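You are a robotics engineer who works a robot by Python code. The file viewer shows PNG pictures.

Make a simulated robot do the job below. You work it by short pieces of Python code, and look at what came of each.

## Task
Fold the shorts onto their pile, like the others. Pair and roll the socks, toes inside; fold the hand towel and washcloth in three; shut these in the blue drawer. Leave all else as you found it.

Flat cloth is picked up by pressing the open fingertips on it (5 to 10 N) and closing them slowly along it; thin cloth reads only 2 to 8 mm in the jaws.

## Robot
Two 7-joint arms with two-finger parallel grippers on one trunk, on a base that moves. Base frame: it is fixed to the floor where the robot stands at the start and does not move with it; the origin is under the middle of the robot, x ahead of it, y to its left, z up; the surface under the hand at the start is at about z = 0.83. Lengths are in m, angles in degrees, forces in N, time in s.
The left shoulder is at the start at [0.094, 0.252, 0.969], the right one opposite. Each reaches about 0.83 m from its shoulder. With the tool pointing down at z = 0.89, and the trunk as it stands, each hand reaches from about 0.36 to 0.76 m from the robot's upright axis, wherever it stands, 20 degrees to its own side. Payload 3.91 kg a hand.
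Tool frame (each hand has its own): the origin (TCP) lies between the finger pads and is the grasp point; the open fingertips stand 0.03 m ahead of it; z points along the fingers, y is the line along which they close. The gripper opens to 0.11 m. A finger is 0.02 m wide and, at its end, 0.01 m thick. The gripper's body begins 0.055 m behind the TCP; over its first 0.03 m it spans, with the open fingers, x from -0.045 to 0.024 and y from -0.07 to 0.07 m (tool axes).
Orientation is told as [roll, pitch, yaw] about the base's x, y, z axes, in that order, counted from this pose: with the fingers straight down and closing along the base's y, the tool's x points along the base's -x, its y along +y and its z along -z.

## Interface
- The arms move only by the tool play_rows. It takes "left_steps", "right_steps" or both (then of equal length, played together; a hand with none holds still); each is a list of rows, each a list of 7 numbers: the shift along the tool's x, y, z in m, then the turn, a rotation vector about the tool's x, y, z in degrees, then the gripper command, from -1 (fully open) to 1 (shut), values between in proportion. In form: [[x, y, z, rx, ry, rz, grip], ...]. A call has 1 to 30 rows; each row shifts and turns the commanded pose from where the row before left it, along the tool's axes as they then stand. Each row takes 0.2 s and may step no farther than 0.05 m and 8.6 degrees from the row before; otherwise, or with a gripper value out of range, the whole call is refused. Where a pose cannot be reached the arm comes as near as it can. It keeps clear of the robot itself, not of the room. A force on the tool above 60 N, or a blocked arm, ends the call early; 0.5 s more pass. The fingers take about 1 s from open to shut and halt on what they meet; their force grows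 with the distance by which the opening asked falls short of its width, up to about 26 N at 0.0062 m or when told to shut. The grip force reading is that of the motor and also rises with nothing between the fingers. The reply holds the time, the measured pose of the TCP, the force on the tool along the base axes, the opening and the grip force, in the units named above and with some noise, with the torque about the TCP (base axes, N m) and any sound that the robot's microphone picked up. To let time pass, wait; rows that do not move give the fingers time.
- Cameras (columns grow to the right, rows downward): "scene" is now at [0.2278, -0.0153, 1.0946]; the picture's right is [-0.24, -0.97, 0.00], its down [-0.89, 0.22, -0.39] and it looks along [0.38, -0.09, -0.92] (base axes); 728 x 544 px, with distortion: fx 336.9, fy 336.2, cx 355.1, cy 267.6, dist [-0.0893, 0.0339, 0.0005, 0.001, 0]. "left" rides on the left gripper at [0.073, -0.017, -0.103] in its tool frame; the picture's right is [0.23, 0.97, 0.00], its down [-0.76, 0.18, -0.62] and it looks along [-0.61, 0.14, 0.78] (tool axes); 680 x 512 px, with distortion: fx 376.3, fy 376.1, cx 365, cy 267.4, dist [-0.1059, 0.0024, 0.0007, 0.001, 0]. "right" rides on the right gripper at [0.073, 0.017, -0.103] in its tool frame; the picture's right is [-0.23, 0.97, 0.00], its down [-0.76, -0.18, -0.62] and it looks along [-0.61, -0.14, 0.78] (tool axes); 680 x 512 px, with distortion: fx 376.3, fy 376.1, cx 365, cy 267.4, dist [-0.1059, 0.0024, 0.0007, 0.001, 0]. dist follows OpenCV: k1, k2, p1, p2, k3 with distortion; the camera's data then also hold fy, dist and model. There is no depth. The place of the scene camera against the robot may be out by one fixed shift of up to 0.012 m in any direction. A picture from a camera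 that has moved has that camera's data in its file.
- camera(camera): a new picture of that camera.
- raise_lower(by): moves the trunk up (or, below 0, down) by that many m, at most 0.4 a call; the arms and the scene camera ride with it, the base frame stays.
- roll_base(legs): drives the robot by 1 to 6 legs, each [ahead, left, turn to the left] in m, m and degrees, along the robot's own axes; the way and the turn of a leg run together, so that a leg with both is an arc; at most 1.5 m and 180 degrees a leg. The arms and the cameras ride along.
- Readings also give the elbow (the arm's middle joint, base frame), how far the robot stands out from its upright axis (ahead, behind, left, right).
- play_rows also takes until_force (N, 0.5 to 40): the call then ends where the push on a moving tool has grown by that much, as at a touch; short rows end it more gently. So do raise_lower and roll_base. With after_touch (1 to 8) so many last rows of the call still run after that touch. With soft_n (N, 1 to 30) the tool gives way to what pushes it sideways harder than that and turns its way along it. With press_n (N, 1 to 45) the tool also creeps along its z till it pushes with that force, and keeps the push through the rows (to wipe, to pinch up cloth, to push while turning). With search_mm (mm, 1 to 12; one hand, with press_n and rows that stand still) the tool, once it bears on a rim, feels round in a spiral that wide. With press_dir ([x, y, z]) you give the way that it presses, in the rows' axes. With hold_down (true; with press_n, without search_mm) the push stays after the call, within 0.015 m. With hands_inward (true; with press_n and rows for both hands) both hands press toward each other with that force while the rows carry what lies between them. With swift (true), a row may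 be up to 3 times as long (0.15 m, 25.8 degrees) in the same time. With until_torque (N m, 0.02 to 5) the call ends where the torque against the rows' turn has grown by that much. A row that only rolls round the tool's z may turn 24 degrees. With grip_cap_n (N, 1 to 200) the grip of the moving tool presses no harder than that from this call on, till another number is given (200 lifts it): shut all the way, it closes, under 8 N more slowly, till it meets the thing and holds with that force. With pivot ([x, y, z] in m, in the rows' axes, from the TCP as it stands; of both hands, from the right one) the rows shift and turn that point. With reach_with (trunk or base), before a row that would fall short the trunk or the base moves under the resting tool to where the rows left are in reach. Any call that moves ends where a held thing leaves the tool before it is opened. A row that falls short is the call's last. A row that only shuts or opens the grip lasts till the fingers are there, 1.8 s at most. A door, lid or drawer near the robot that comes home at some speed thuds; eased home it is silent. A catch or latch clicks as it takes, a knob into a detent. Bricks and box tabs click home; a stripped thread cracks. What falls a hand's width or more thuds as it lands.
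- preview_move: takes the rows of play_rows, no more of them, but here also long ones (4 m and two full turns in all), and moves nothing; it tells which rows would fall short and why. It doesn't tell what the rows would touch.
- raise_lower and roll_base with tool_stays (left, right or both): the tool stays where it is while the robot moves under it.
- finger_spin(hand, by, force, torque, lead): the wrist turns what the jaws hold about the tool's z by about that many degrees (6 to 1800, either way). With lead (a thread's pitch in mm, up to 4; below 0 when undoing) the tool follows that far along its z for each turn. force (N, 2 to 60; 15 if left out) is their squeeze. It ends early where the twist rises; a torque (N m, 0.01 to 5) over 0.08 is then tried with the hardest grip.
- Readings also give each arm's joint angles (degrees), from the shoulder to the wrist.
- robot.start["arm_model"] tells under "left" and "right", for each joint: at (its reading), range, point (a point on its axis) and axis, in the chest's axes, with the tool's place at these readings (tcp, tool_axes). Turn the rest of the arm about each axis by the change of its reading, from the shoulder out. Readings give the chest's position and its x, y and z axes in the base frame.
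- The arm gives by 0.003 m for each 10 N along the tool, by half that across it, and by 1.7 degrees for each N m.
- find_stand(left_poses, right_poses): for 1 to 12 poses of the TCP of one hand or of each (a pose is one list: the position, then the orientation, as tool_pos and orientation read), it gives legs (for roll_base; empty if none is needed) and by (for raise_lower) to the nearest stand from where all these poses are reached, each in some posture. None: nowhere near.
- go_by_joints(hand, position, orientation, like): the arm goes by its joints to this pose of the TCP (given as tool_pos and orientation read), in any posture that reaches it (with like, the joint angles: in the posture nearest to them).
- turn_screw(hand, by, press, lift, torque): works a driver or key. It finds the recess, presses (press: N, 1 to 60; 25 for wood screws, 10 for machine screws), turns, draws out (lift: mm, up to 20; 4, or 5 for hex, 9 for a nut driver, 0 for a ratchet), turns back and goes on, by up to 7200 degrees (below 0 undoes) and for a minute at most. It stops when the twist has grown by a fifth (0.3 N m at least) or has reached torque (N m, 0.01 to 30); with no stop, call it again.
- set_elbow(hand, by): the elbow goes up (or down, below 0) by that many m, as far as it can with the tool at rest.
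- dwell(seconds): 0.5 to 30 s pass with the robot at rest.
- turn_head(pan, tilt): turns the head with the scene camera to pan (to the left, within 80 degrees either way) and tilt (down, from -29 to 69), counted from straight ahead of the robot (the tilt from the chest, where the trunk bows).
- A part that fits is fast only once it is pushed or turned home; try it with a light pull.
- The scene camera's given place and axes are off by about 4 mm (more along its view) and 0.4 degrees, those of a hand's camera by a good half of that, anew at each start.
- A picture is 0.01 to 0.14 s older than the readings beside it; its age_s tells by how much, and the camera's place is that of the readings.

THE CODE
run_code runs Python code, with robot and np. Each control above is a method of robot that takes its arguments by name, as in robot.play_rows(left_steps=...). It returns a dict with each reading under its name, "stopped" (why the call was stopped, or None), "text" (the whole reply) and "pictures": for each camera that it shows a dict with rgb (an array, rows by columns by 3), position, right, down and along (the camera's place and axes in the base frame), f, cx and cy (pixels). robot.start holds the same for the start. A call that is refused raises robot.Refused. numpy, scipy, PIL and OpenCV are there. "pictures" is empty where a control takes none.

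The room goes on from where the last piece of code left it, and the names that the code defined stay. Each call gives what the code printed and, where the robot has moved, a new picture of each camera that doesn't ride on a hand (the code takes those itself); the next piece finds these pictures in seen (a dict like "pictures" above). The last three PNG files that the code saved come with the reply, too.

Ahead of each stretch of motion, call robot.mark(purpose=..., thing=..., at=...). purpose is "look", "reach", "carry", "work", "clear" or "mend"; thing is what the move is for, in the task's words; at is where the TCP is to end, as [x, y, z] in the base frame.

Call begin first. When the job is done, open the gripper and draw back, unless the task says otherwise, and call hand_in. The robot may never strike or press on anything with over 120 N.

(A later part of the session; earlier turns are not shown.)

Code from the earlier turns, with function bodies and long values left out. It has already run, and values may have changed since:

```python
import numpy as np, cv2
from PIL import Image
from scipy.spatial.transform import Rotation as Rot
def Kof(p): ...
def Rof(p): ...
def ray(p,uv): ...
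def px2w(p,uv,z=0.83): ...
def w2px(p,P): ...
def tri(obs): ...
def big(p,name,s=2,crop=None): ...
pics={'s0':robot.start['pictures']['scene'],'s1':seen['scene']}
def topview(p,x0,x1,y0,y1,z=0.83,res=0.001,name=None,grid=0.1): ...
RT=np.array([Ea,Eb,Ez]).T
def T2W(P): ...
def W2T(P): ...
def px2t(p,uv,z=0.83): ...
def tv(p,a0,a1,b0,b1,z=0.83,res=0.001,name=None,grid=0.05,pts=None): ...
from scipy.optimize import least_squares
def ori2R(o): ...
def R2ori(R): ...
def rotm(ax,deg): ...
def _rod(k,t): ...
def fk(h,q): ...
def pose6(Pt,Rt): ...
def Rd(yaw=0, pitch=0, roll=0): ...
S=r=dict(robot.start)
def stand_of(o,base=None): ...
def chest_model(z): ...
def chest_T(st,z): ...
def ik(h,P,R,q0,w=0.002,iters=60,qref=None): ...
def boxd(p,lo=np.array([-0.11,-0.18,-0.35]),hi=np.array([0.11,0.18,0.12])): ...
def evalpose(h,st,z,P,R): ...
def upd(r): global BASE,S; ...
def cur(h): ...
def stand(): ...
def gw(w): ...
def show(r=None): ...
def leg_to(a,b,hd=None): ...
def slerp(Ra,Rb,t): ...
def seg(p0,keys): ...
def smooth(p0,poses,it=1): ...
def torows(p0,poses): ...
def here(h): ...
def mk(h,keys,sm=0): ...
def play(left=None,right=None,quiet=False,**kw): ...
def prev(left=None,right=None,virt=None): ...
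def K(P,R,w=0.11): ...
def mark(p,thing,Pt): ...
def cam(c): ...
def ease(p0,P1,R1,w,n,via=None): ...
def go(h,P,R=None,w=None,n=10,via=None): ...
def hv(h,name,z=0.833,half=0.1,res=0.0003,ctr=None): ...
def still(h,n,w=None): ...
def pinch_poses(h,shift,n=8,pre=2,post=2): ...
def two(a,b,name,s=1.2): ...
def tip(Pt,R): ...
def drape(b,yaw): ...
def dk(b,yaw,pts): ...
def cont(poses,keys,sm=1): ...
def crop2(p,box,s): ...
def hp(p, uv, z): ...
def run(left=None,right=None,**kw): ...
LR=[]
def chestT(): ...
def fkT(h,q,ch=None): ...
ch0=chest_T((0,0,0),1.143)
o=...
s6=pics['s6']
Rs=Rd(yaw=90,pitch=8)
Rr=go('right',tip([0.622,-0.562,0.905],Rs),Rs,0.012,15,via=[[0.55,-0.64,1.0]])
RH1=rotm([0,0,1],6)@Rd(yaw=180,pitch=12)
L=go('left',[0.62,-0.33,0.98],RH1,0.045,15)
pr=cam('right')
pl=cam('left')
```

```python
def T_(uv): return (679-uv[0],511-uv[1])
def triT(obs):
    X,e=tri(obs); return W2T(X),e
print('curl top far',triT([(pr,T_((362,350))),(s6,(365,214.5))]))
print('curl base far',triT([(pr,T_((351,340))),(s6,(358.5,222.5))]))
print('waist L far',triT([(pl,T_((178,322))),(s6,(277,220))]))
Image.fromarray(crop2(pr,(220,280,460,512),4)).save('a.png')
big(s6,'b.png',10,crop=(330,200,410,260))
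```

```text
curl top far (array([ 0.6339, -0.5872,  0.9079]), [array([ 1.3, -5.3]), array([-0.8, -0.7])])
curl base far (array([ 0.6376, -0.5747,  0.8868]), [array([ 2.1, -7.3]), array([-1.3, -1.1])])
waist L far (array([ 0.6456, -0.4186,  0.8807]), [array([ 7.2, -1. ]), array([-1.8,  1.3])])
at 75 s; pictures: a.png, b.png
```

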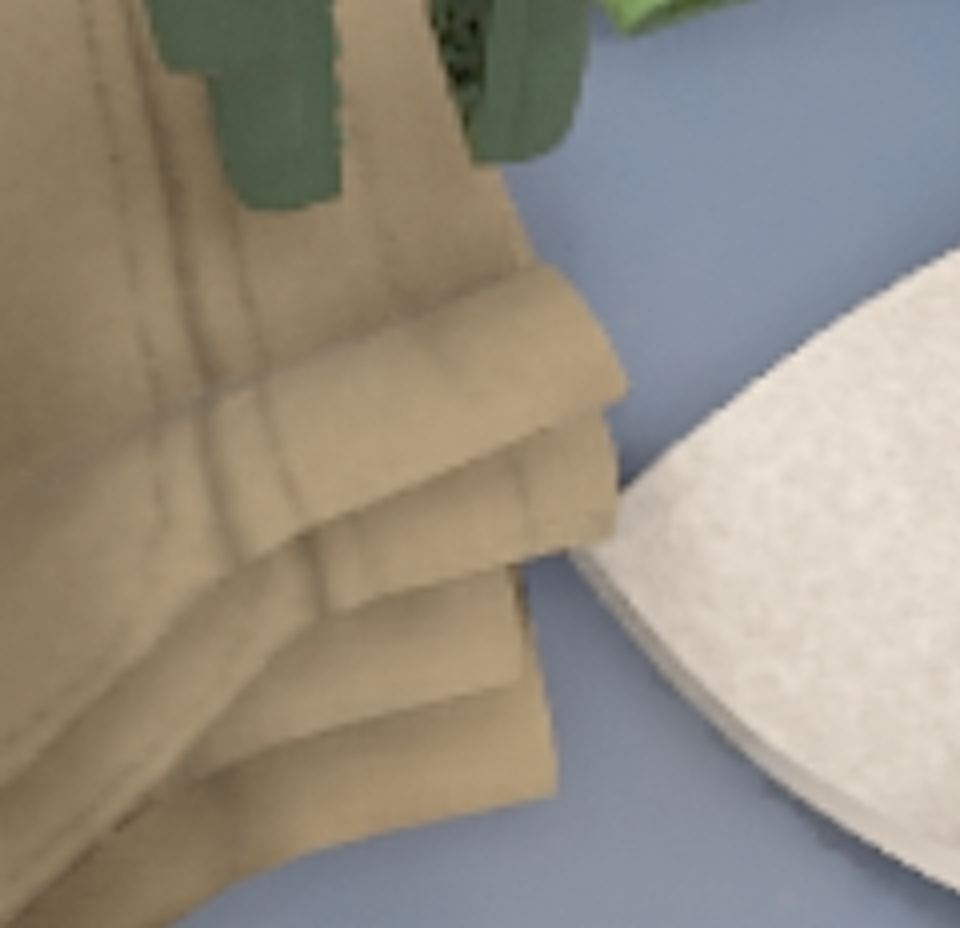

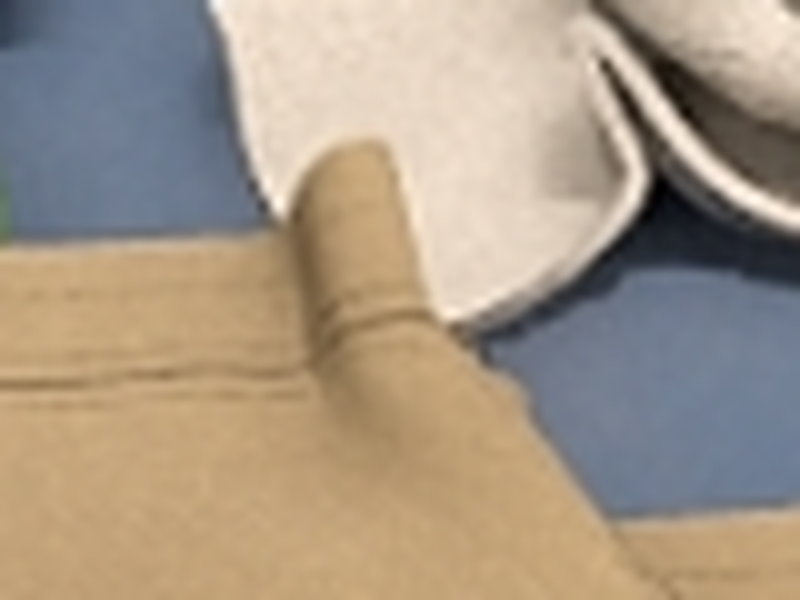

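```python
Rs2=Rd(yaw=90,pitch=4)
Rr=mk('right',[(tip([0.617,-0.560,0.888],Rs2),Rs2,0.012,2),(tip([0.617,-0.594,0.882],Rs2),Rs2,0.012,4),(tip([0.617,-0.596,0.872],Rs2),Rs2,0.012,2)],sm=1)
run(None,Rr)
r=play(None,still('right',4),press_n=4)
mark('clear','shorts',[0.52,-0.72,1.03])
run(None,go('right',[0.52,-0.72,1.03],Rd(yaw=80,pitch=15),0.05,8,via=[[0.612,-0.60,0.97]]))
s7=pics['s7']=cam('scene'); big(s7,'b.png',4,crop=(220,180,480,390))
```

```text
L P [ 0.6202 -0.3307  0.9806] z [ 0.21  0.02 -0.98] y [ 0.11 -0.99  0.  ] F [-0.6 -0.1  0.2] gap 0.0439 gf 0.1 q [ 125   30  -99   67   90  -79 -137] elb [ 0.31 -0.18  1.17]
R P [ 0.6154 -0.5957  0.9021] z [ 0.07 -0.   -1.  ] y [-1.    0.   -0.07] F [ 0.3 -0.1  0.9] gap 0.0116 gf 0.0 q [111  -5 -83  34  77 -86 -51] elb [ 0.34 -0.76  1.1 ]
t 77.2 stand [-0.048 -0.572  0.   ] chest z 1.144 ["right joints allow a turn about the tool's z of: [220.0, -120.0]"]
L P [ 0.62   -0.3308  0.9806] z [ 0.21  0.02 -0.98] y [ 0.11 -0.99 -0.  ] F [-0.7 -0.   0. ] gap 0.0439 gf 0.0 q [ 125   30  -99   67   90  -79 -137] elb [ 0.31 -0.18  1.17]
R P [ 0.6154 -0.5958  0.9001] z [ 0.07  0.   -1.  ] y [-1.    0.   -0.07] F [0.4 0.  4. ] gap 0.0116 gf 0.1 q [110  -5 -83  33  77 -86 -51] elb [ 0.34 -0.76  1.1 ]
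t 78.4 stand [-0.048 -0.572  0.   ] chest z 1.144 ["right joints allow a turn about the tool's z of: [220.0, -120.0]"]
L P [ 0.6202 -0.3307  0.9804] z [ 0.21  0.02 -0.98] y [ 0.11 -0.99  0.  ] F [-0.9  0.1  0.4] gap 0.0439 gf 0.1 q [ 125   30  -99   67   90  -79 -137] elb [ 0.31 -0.18  1.17]
R P [ 0.5208 -0.7193  1.0296] z [ 0.26 -0.01 -0.97] y [-0.95  0.17 -0.26] F [-0.2  0.1 -0.3] gap 0.0503 gf 0.0 q [117  32 -77  96  78 -97 -18] elb [ 0.31 -0.97  1.14]
t 80.4 stand [-0.048 -0.572  0.   ] chest z 1.1439 ["right joints allow a turn about the tool's z of: [190.0, -150.0]"]
at 80 s; pictures: scene, b.png
```

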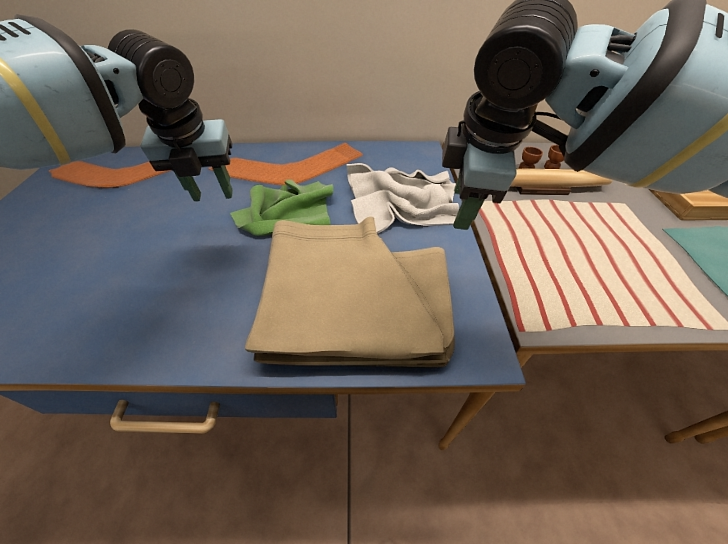

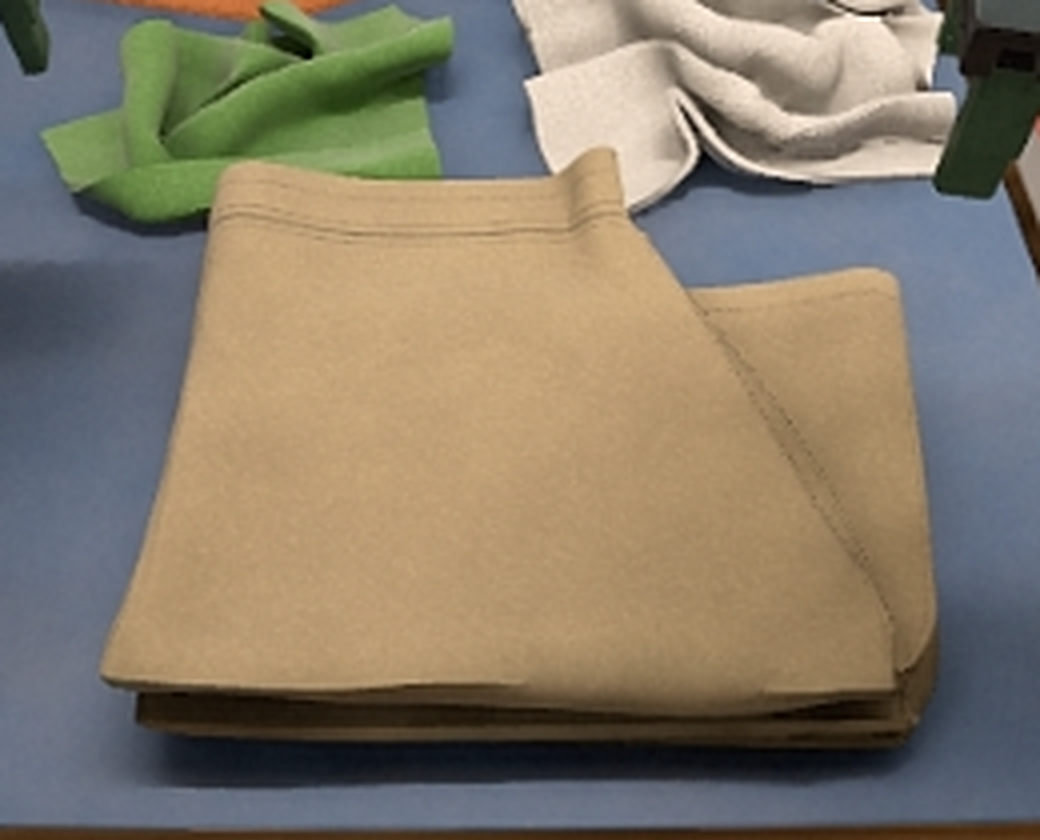

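```python
print(robot.find_stand(left_poses=[pose6([0.935,-0.24,0.86],Rd(yaw=166,pitch=12)),pose6([0.945,0.215,0.86],Rd(yaw=166,pitch=12))])['text'])
def Rt(yaw,tilt):
    # closing line turned by yaw; fingers lean by tilt about the closing line (toward +a for yaw 0; toward -a for yaw 180)
    return rotm([0,0,1],yaw)@Rd(pitch=tilt)
RH1=Rt(166,-14)
print(RH1[:,2])
for st in ((0.19,-0.2,-20),(0.17,-0.2,-20)):
    print(st,prev([K([0.935,-0.24,0.9],RH1),K([0.935,-0.24,0.862],RH1),K([0.92,-0.15,1.05],RH1),K([0.92,0.1,1.0],RH1),K([0.945,0.215,0.865],RH1)],None,virt=st))
```

```text
legs: [[0.3, 0.3, 0.0], [0.0, 0.0, -15.0]]
by: 0.0
[ 0.2347 -0.0585 -0.9703]
(0.19, -0.2, -20) left hand would fall short: row 5 (row 5: joint 7 at its end (1 is at the shoulder); short by 0.115 m and 0.0 degrees; another posture of the arm reaches the last pose; with reach_with the robot looks for a place from which the rows are in reach)
(0.17, -0.2, -20) left hand would fall short: row 5 (row 5: joint 7 at its end (1 is at the shoulder); short by 0.147 m and 0.0 degrees; another posture of the arm reaches the last pose; with reach_with the robot looks for a place from which the rows are in reach)
at 80 s; pictures: scene
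```

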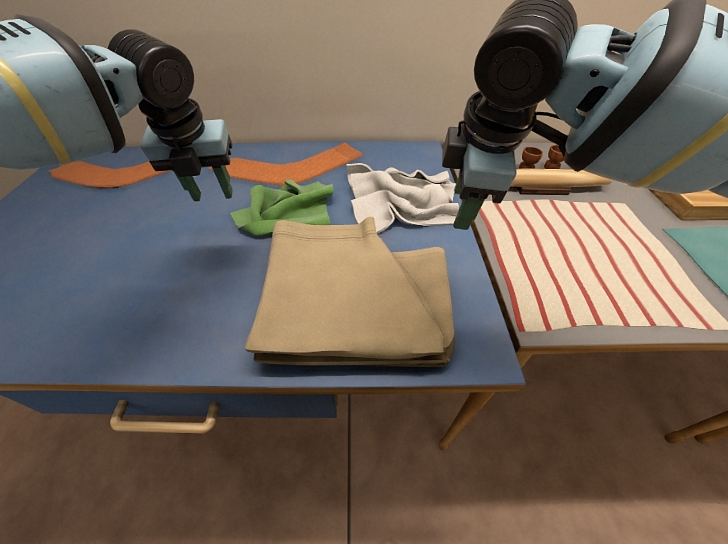

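```python
mark('reach','socks',[0.935,-0.24,0.862])
r=upd(robot.roll_base(legs=[leg_to(0.19,-0.2,-20)])); show()
pl=hv('left','a.png',z=0.834,half=0.12,res=0.00036,ctr=[0.93,-0.25])
s8=pics['s8']=cam('scene')
tv(s8,0.6,1.08,-0.65,0.33,z=0.834,res=0.0007,name='b.png');
```

```text
L P [ 0.9    -0.2088  0.9801] z [ 0.2  -0.06 -0.98] y [-0.25 -0.97  0.  ] F [-0.7  0.4  0.1] gap 0.0439 gf 0.1 q [ 125   30  -99   67   90  -79 -137] elb [0.67 0.04 1.17]
R P [ 0.6686 -0.5362  1.0297] z [ 0.24 -0.1  -0.97] y [-0.83  0.5  -0.26] F [-0.2 -0.1 -0.1] gap 0.0503 gf 0.1 q [117  32 -77  96  78 -97 -18] elb [ 0.38 -0.7   1.14]
t 84.4 stand [  0.186  -0.194 -20.5  ] chest z 1.1437 []
at 84 s; pictures: scene, a.png, b.png
```

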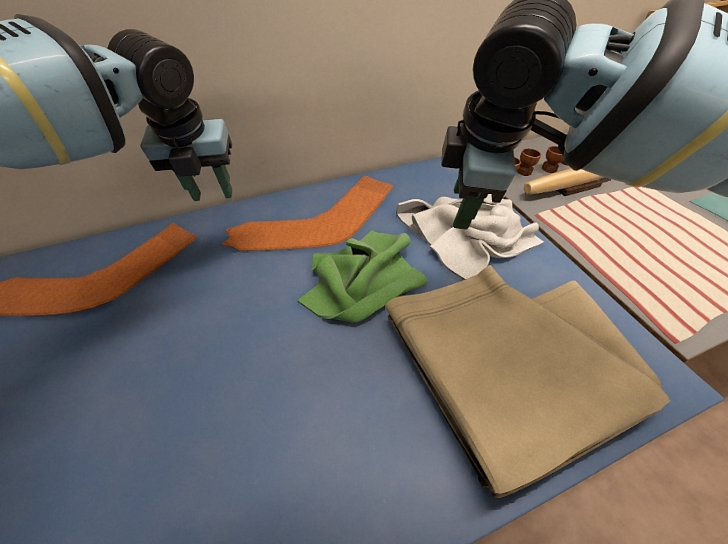

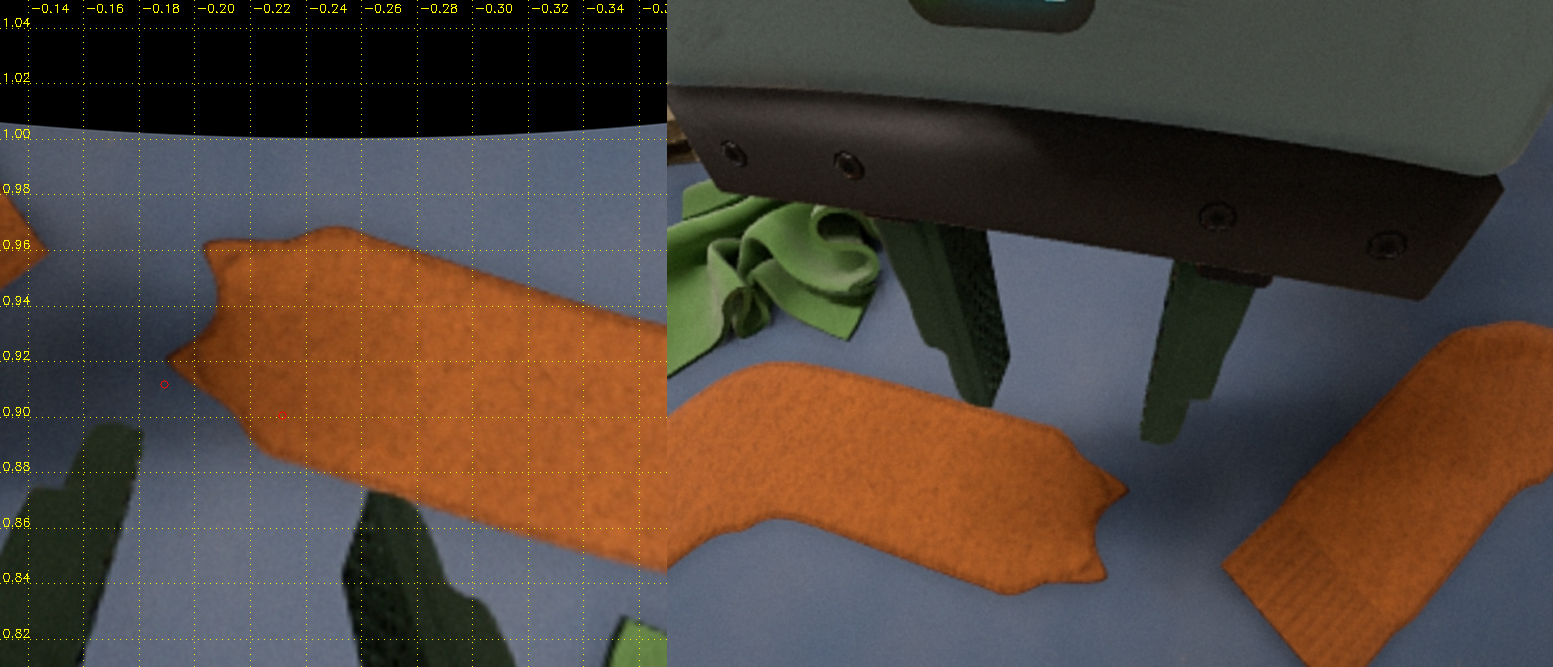

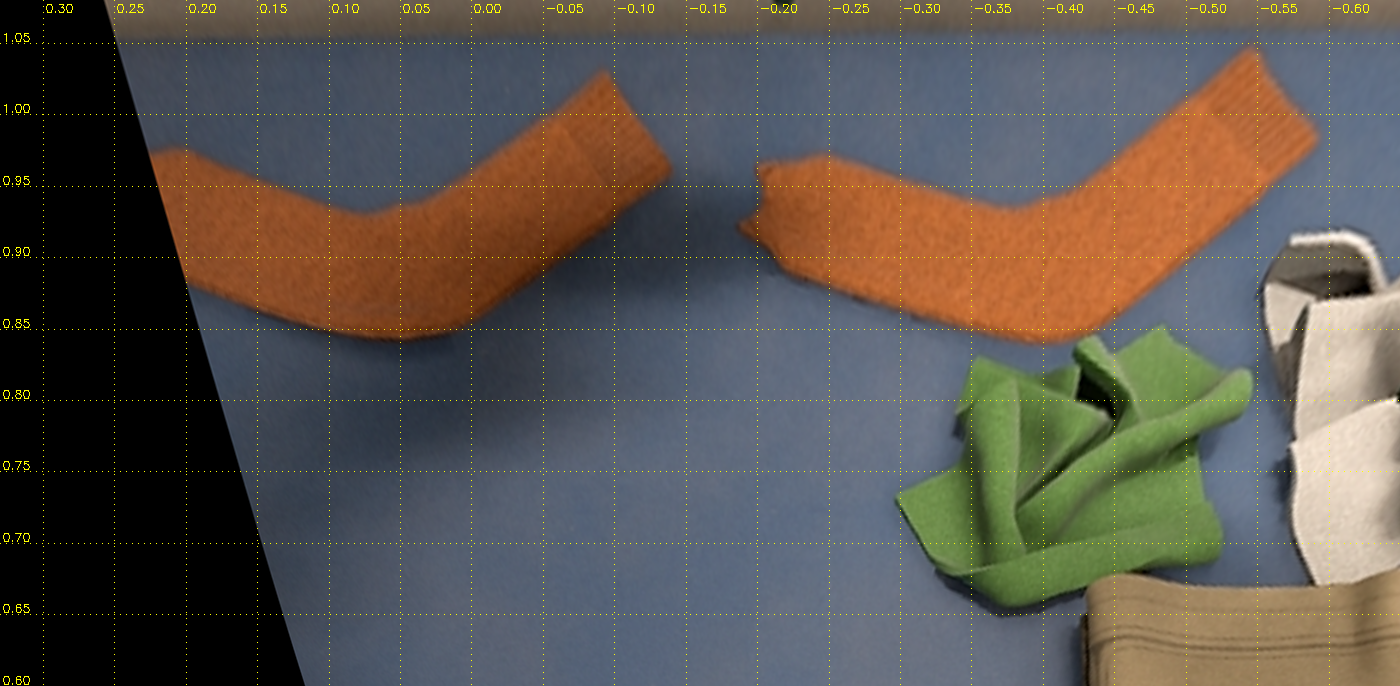

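```python
RH1=Rt(-16,8)
mid=Rt(255,0)
p0=here('left'); tgt=tip([0.8955,-0.249,0.858],RH1)
po=ease(p0,tgt,None,0.046,14,via=[[0.89,-0.24,0.96]])
L=[]
for i,(P,R,g) in enumerate(po):
    u=(i+1)/14; e=0.5*u+0.5*(3*u*u-2*u**3)
    L.append((P,slerp(p0[1],mid,2*e) if e<0.5 else slerp(mid,RH1,2*e-1),g))
run(L,None,swift=True)
pl=hv('left','a.png',z=0.834)
```

```text
L P [ 0.8908 -0.2484  0.888 ] z [ 0.14 -0.04 -0.99] y [0.28 0.96 0.  ] F [-0.8 -0.3  0.2] gap 0.0469 gf 0.1 q [ 117   22 -102   57   91  -74   41] elb [ 0.67 -0.01  1.13]
R P [ 0.6682 -0.5364  1.0298] z [ 0.24 -0.1  -0.97] y [-0.83  0.5  -0.26] F [-0.2 -0.1 -0.4] gap 0.0503 gf 0.0 q [117  32 -77  96  78 -97 -18] elb [ 0.38 -0.7   1.14]
t 87.7 stand [  0.186  -0.194 -20.5  ] chest z 1.1443 ["left joints allow a turn about the tool's z of: [210.0, -130.0]"]
at 88 s; pictures: scene, a.png
```

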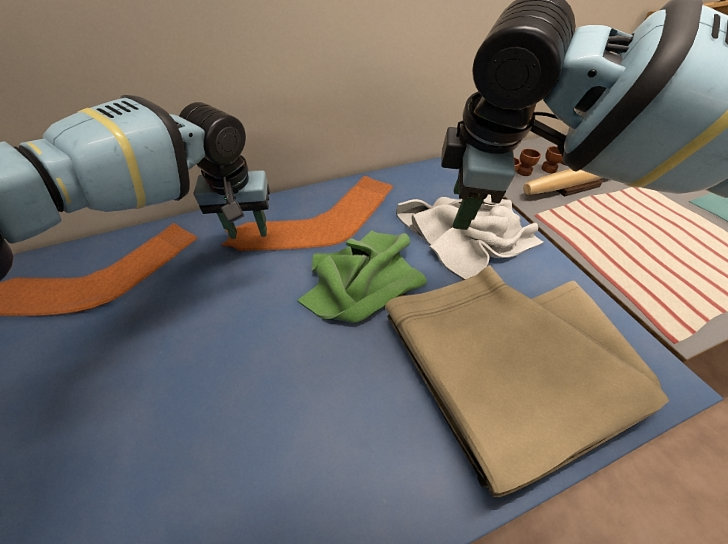

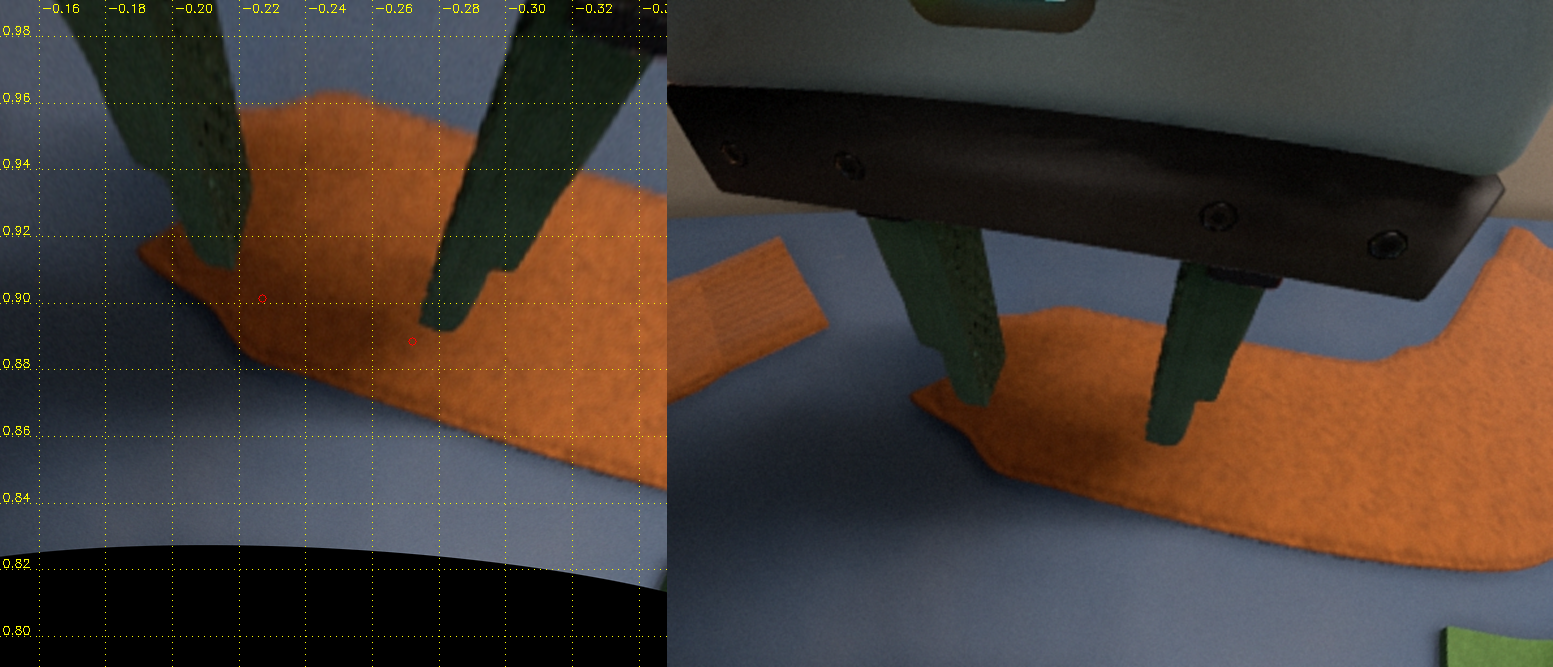

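```python
def pinch(tg,w,press=7,shift=None,n=8,dz=0.004,pre=5,nd=3):
    """tg: {hand:(tip point on the cloth, R)}"""
    kw={h:go(h,tip(np.array(P)+[0,0,dz+0.01*np.sqrt(max(0,1-R[2,2]**2))],R),R,w[h] if isinstance(w,dict) else w,nd) for h,(P,R) in tg.items()}
    run(kw.get('left'),kw.get('right'),quiet=True)
    kw={h:pinch_poses(h,(shift or {}).get(h,[0,0,0]),n=n,pre=pre,post=1) for h in tg}
    r=play(kw.get('left'),kw.get('right'),press_n=press,quiet=True)
    if r['stopped'] and 'left the tool' in r['stopped']:
        print('note:',r['stopped'])
        kw={h:[(*cur(h),1.0)]*2 for h in tg}
        r=play(kw.get('left'),kw.get('right'),press_n=press,quiet=True)
    show(r); return r
r=pinch({'left':([0.892,-0.249,0.832],RH1)},0.046)
pl=cam('left'); Image.fromarray(crop2(pl,(140,180,520,512),2.5)).save('a.png')
```

```text
L P [ 0.8894 -0.2485  0.86  ] z [ 0.14 -0.04 -0.99] y [ 0.27  0.96 -0.  ] F [-0.7 -0.1  7.3] gap 0.0037 gf 26.0 q [ 114   21 -102   56   90  -71   41] elb [ 0.67 -0.01  1.11]
R P [ 0.6681 -0.5364  1.0301] z [ 0.24 -0.1  -0.97] y [-0.83  0.5  -0.26] F [ 0.1 -0.3 -0.1] gap 0.0503 gf 0.1 q [117  32 -77  96  78 -97 -18] elb [ 0.38 -0.7   1.14]
t 93.4 stand [  0.186  -0.194 -20.5  ] chest z 1.1443 ["left joints allow a turn about the tool's z of: [210.0, -130.0]"]
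at 93 s; pictures: scene, a.png
```

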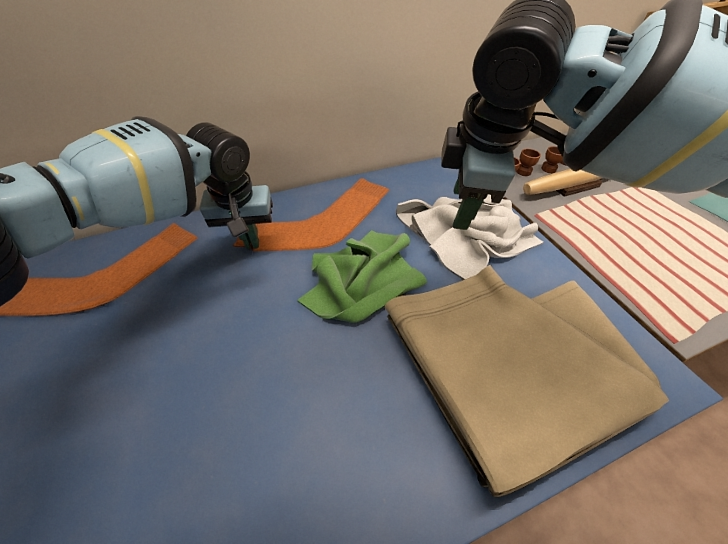

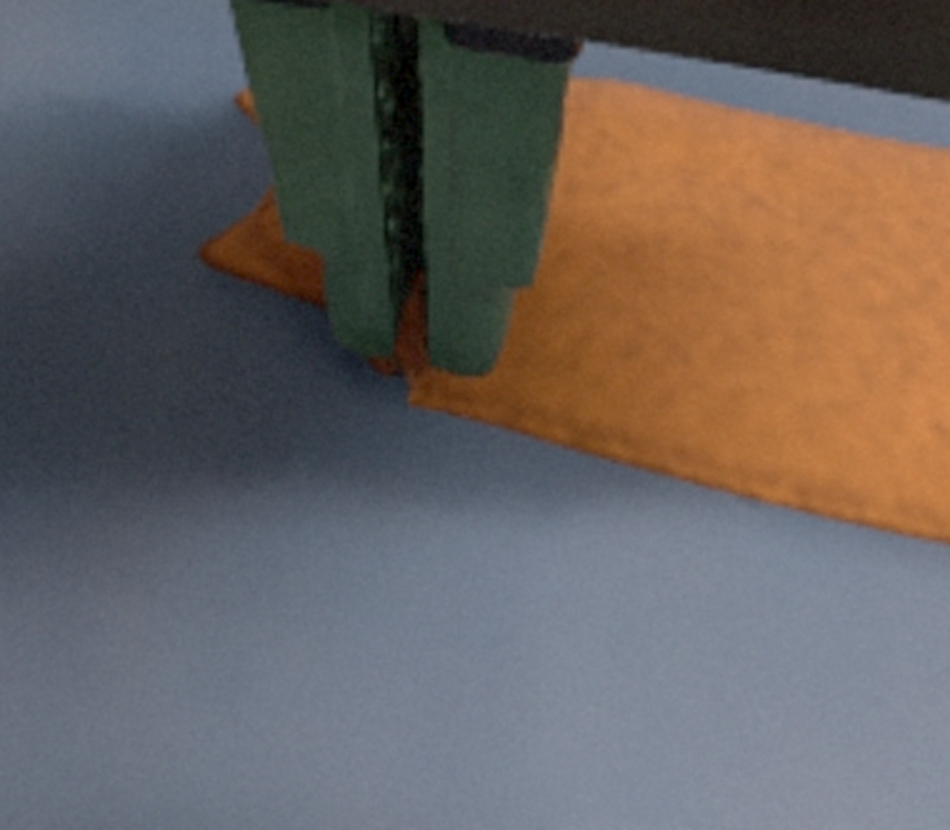

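```python
Ru=Rt(-5,24)
L=go('left',tip([0.935,-0.11,1.185],Ru),Ru,0,16,via=[[0.885,-0.27,1.15]])
mark('carry','socks',[0.897,0.205,0.865])
run(L,None)
pl=cam('left'); Image.fromarray(crop2(pl,(0,0,680,512),1.5)).save('a.png')
big(cam('scene'),'b.png',3,crop=(60,0,420,330))
```

```text
L P [ 0.9242 -0.1078  1.208 ] z [ 0.4  -0.04 -0.92] y [ 0.09  1.   -0.  ] F [-0.7 -0.   0. ] gap 0.0034 gf 25.6 q [145  37 -95  62  89 -93  40] elb [0.64 0.09 1.27]
R P [ 0.6685 -0.5363  1.03  ] z [ 0.24 -0.1  -0.97] y [-0.83  0.5  -0.26] F [ 0.2  0.  -0.1] gap 0.0503 gf 0.0 q [117  32 -77  96  78 -97 -18] elb [ 0.38 -0.7   1.14]
t 97.0 stand [  0.186  -0.194 -20.5  ] chest z 1.1442 ["left joints allow a turn about the tool's z of: [210.0, -130.0]"]
at 98 s; pictures: scene, a.png, b.png
```

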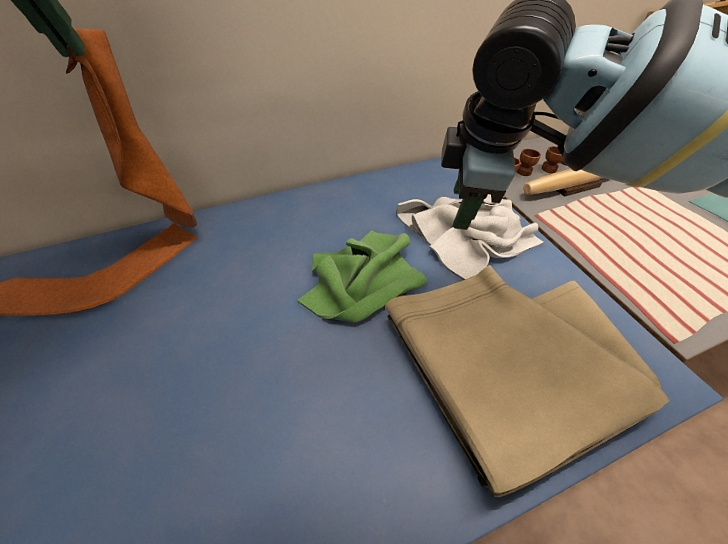

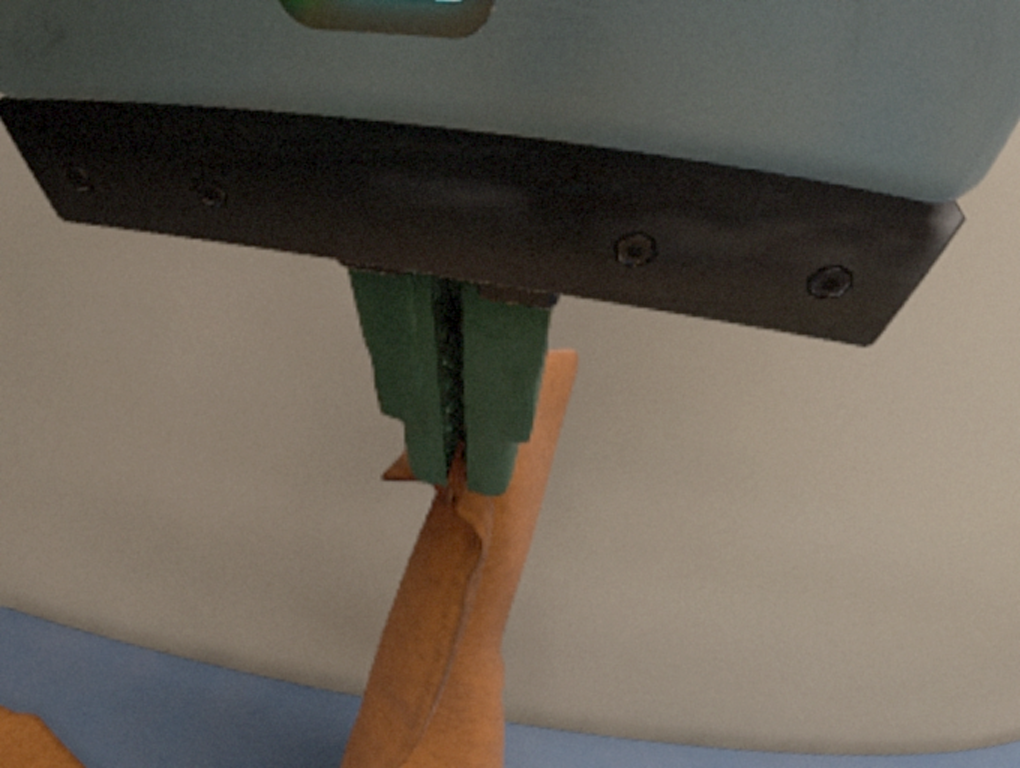

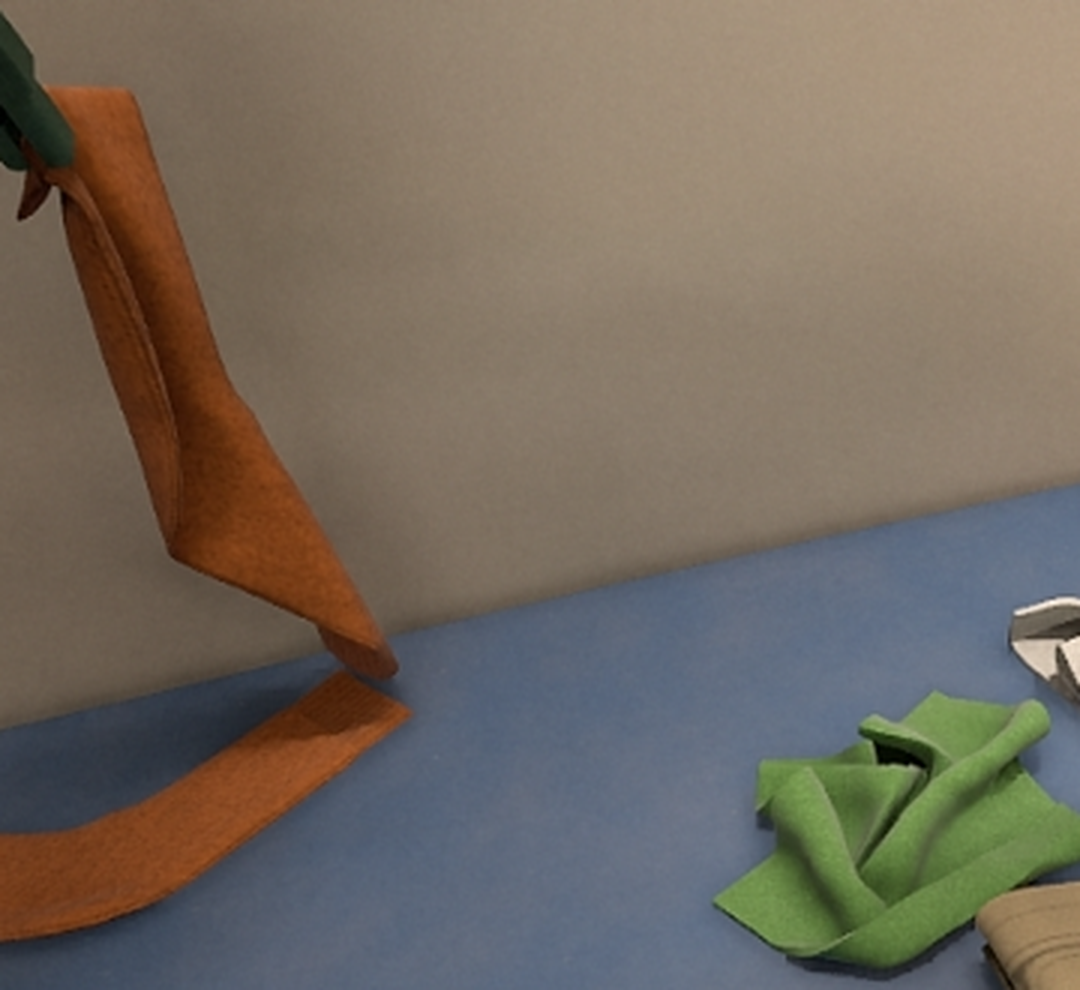

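```python
Ra=Rt(-5,14); Rb=Rt(-12,8)
L=mk('left',[(tip([0.915,-0.06,1.135],Ra),Ra,0,4),(tip([0.885,0.05,1.02],Rb),Rb,0,6),(tip([0.895,0.17,0.885],RH1),RH1,0,7)],sm=2)
run(L,None)
pl=hv('left','a.png',z=0.835,half=0.13,res=0.0004)
big(cam('scene'),'b.png',3,crop=(0,130,360,400))
```

```text
L P [0.8918 0.1712 0.915 ] z [ 0.14 -0.03 -0.99] y [0.27 0.96 0.01] F [-0.5  0.   0.1] gap 0.0034 gf 25.8 q [ 124   72 -106   72   94  -74    5] elb [0.57 0.26 1.14]
R P [ 0.6683 -0.5364  1.0301] z [ 0.24 -0.1  -0.97] y [-0.83  0.5  -0.26] F [ 0.1 -0.   0. ] gap 0.0503 gf 0.0 q [117  32 -77  96  78 -97 -18] elb [ 0.39 -0.7   1.14]
t 104.8 stand [  0.186  -0.194 -20.5  ] chest z 1.1426 ["left joints allow a turn about the tool's z of: [170.0, -160.0]"]
at 105 s; pictures: scene, a.png, b.png
```

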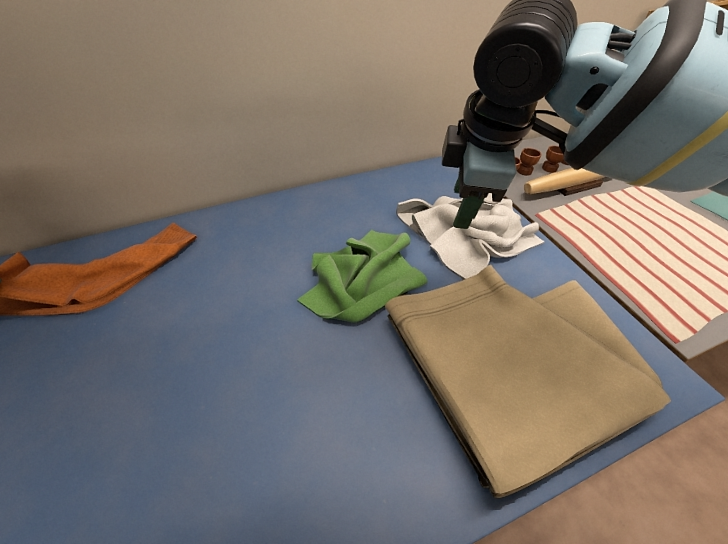

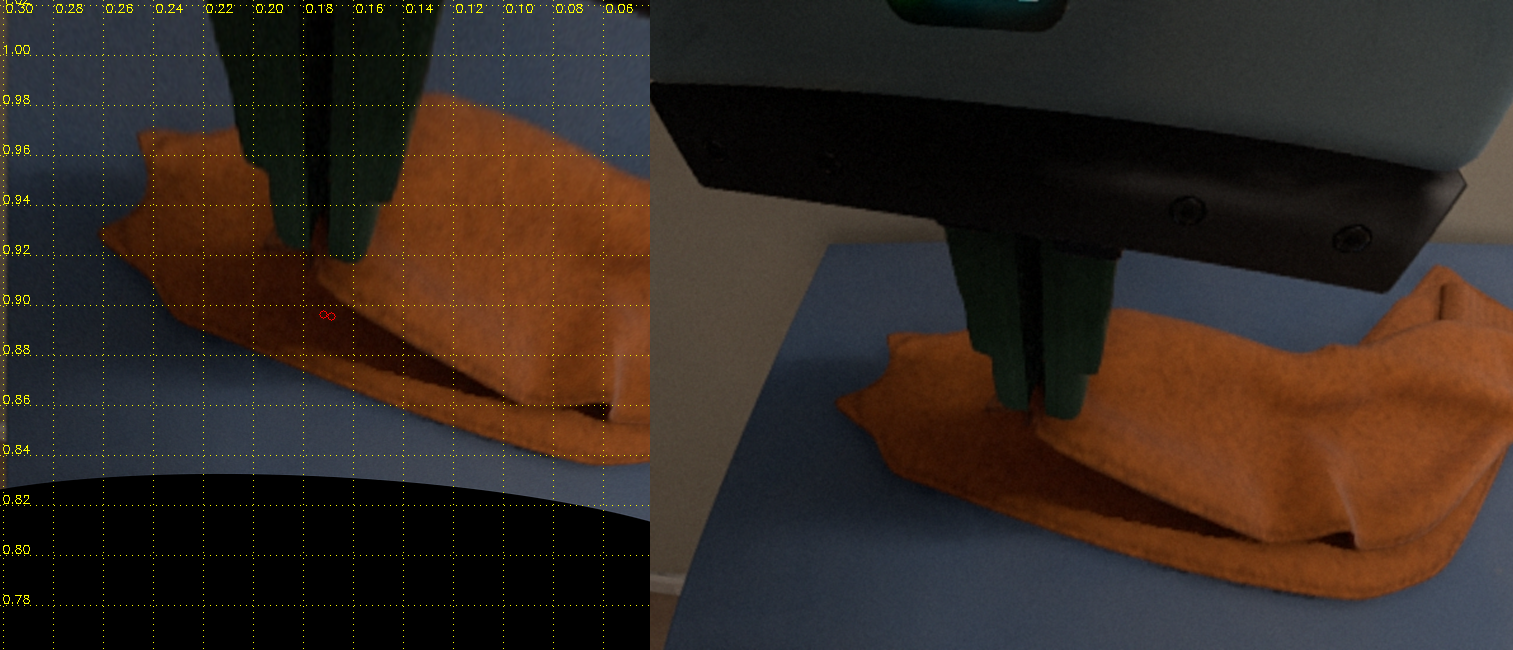

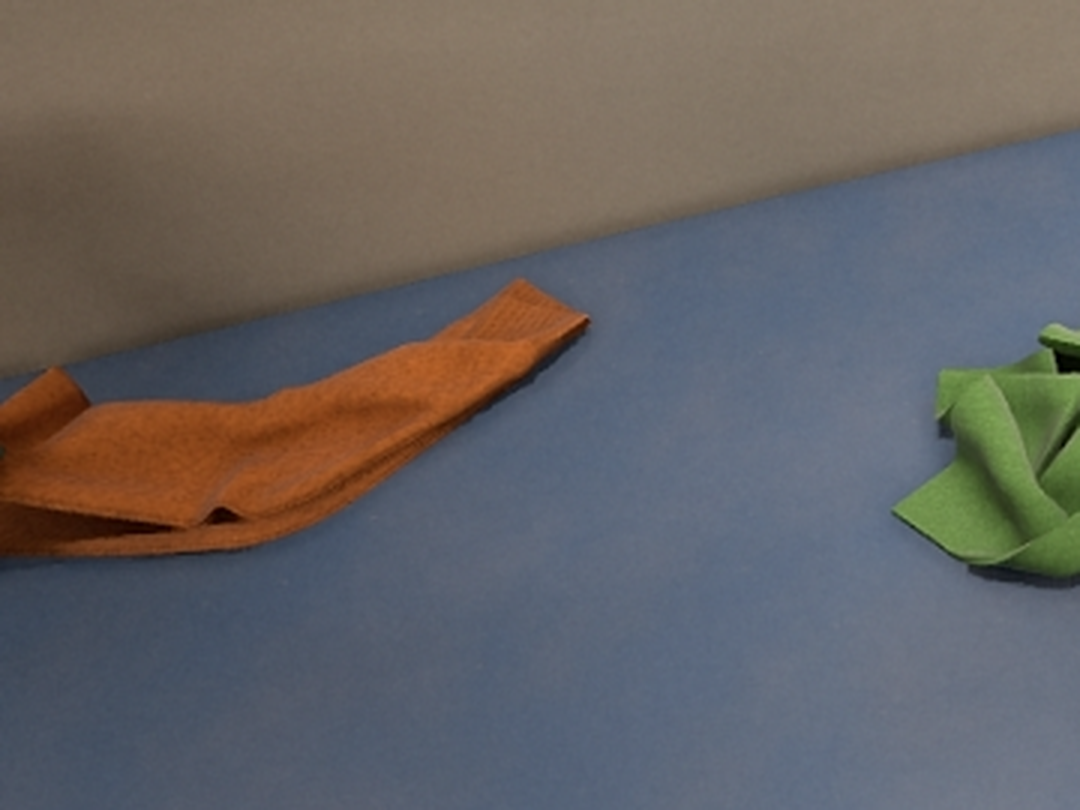

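```python
L=mk('left',[(tip([0.905,0.208,0.846],RH1),RH1,0,4),(tip([0.905,0.204,0.8365],RH1),RH1,0,2),(None,None,0.048,4)],sm=0)
run(L,None)
pl=hv('left','a.png',z=0.838,half=0.1)
```

```text
L P [0.901  0.2051 0.8669] z [ 0.13 -0.04 -0.99] y [ 0.28  0.96 -0.  ] F [-0.8  0.2  0.3] gap 0.0476 gf 0.1 q [ 117   70 -105   63   98  -68   -4] elb [0.58 0.25 1.12]
R P [ 0.6684 -0.5364  1.03  ] z [ 0.24 -0.1  -0.97] y [-0.83  0.5  -0.26] F [ 0.2  0.  -0.1] gap 0.0503 gf 0.1 q [117  32 -77  96  78 -97 -18] elb [ 0.39 -0.7   1.14]
t 108.0 stand [  0.186  -0.194 -20.5  ] chest z 1.1425 ["left joints allow a turn about the tool's z of: [170.0, -170.0]"]
at 108 s; pictures: scene, a.png
```

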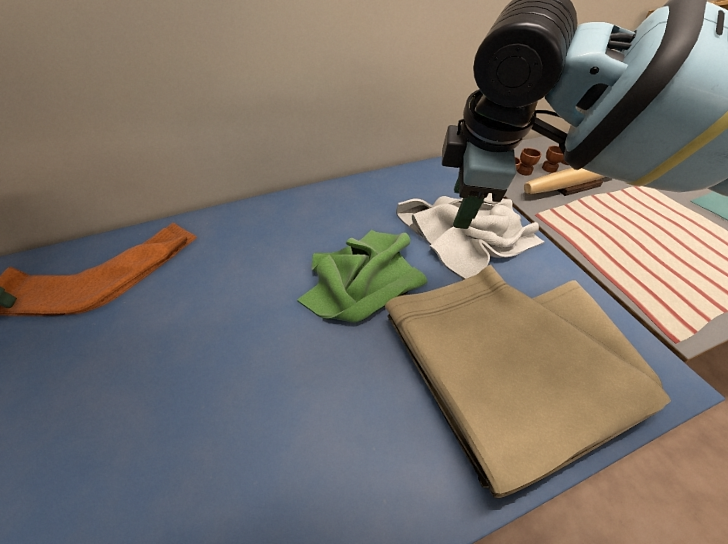

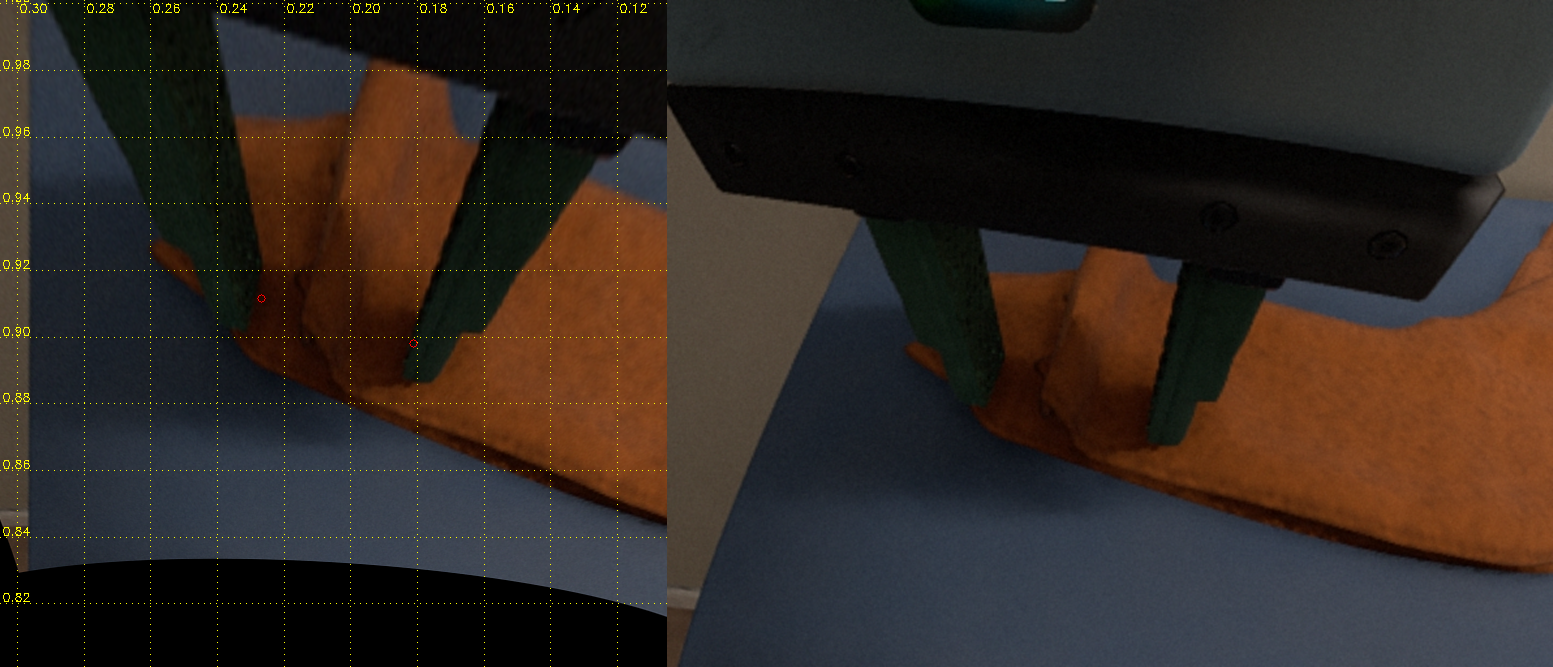

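```python
mark('reach','socks',[0.901,0.205,0.862])
r=play(pinch_poses('left',[0,0,0],n=8,pre=5,post=1),None,press_n=8)
if r['stopped']: r=play([(*cur('left'),1.0)]*2,None,press_n=8)
pl=cam('left'); Image.fromarray(crop2(pl,(140,180,520,512),2.5)).save('a.png')
```

```text
L P [0.903  0.2029 0.8614] z [ 0.13 -0.05 -0.99] y [ 0.28  0.96 -0.01] F [-0.5 -0.2  7.3] gap 0.0061 gf 6.6 q [ 115   69 -104   62   98  -68   -4] elb [0.58 0.25 1.12]
R P [ 0.6677 -0.5368  1.0301] z [ 0.24 -0.1  -0.97] y [-0.83  0.5  -0.26] F [-0.3 -0.1 -0.2] gap 0.0503 gf 0.2 q [117  32 -77  96  78 -97 -18] elb [ 0.39 -0.7   1.14]
t 117.4 stand [  0.186  -0.194 -20.5  ] chest z 1.1424 ["left joints allow a turn about the tool's z of: [160.0, -170.0]"]
at 117 s; pictures: scene, a.png
```

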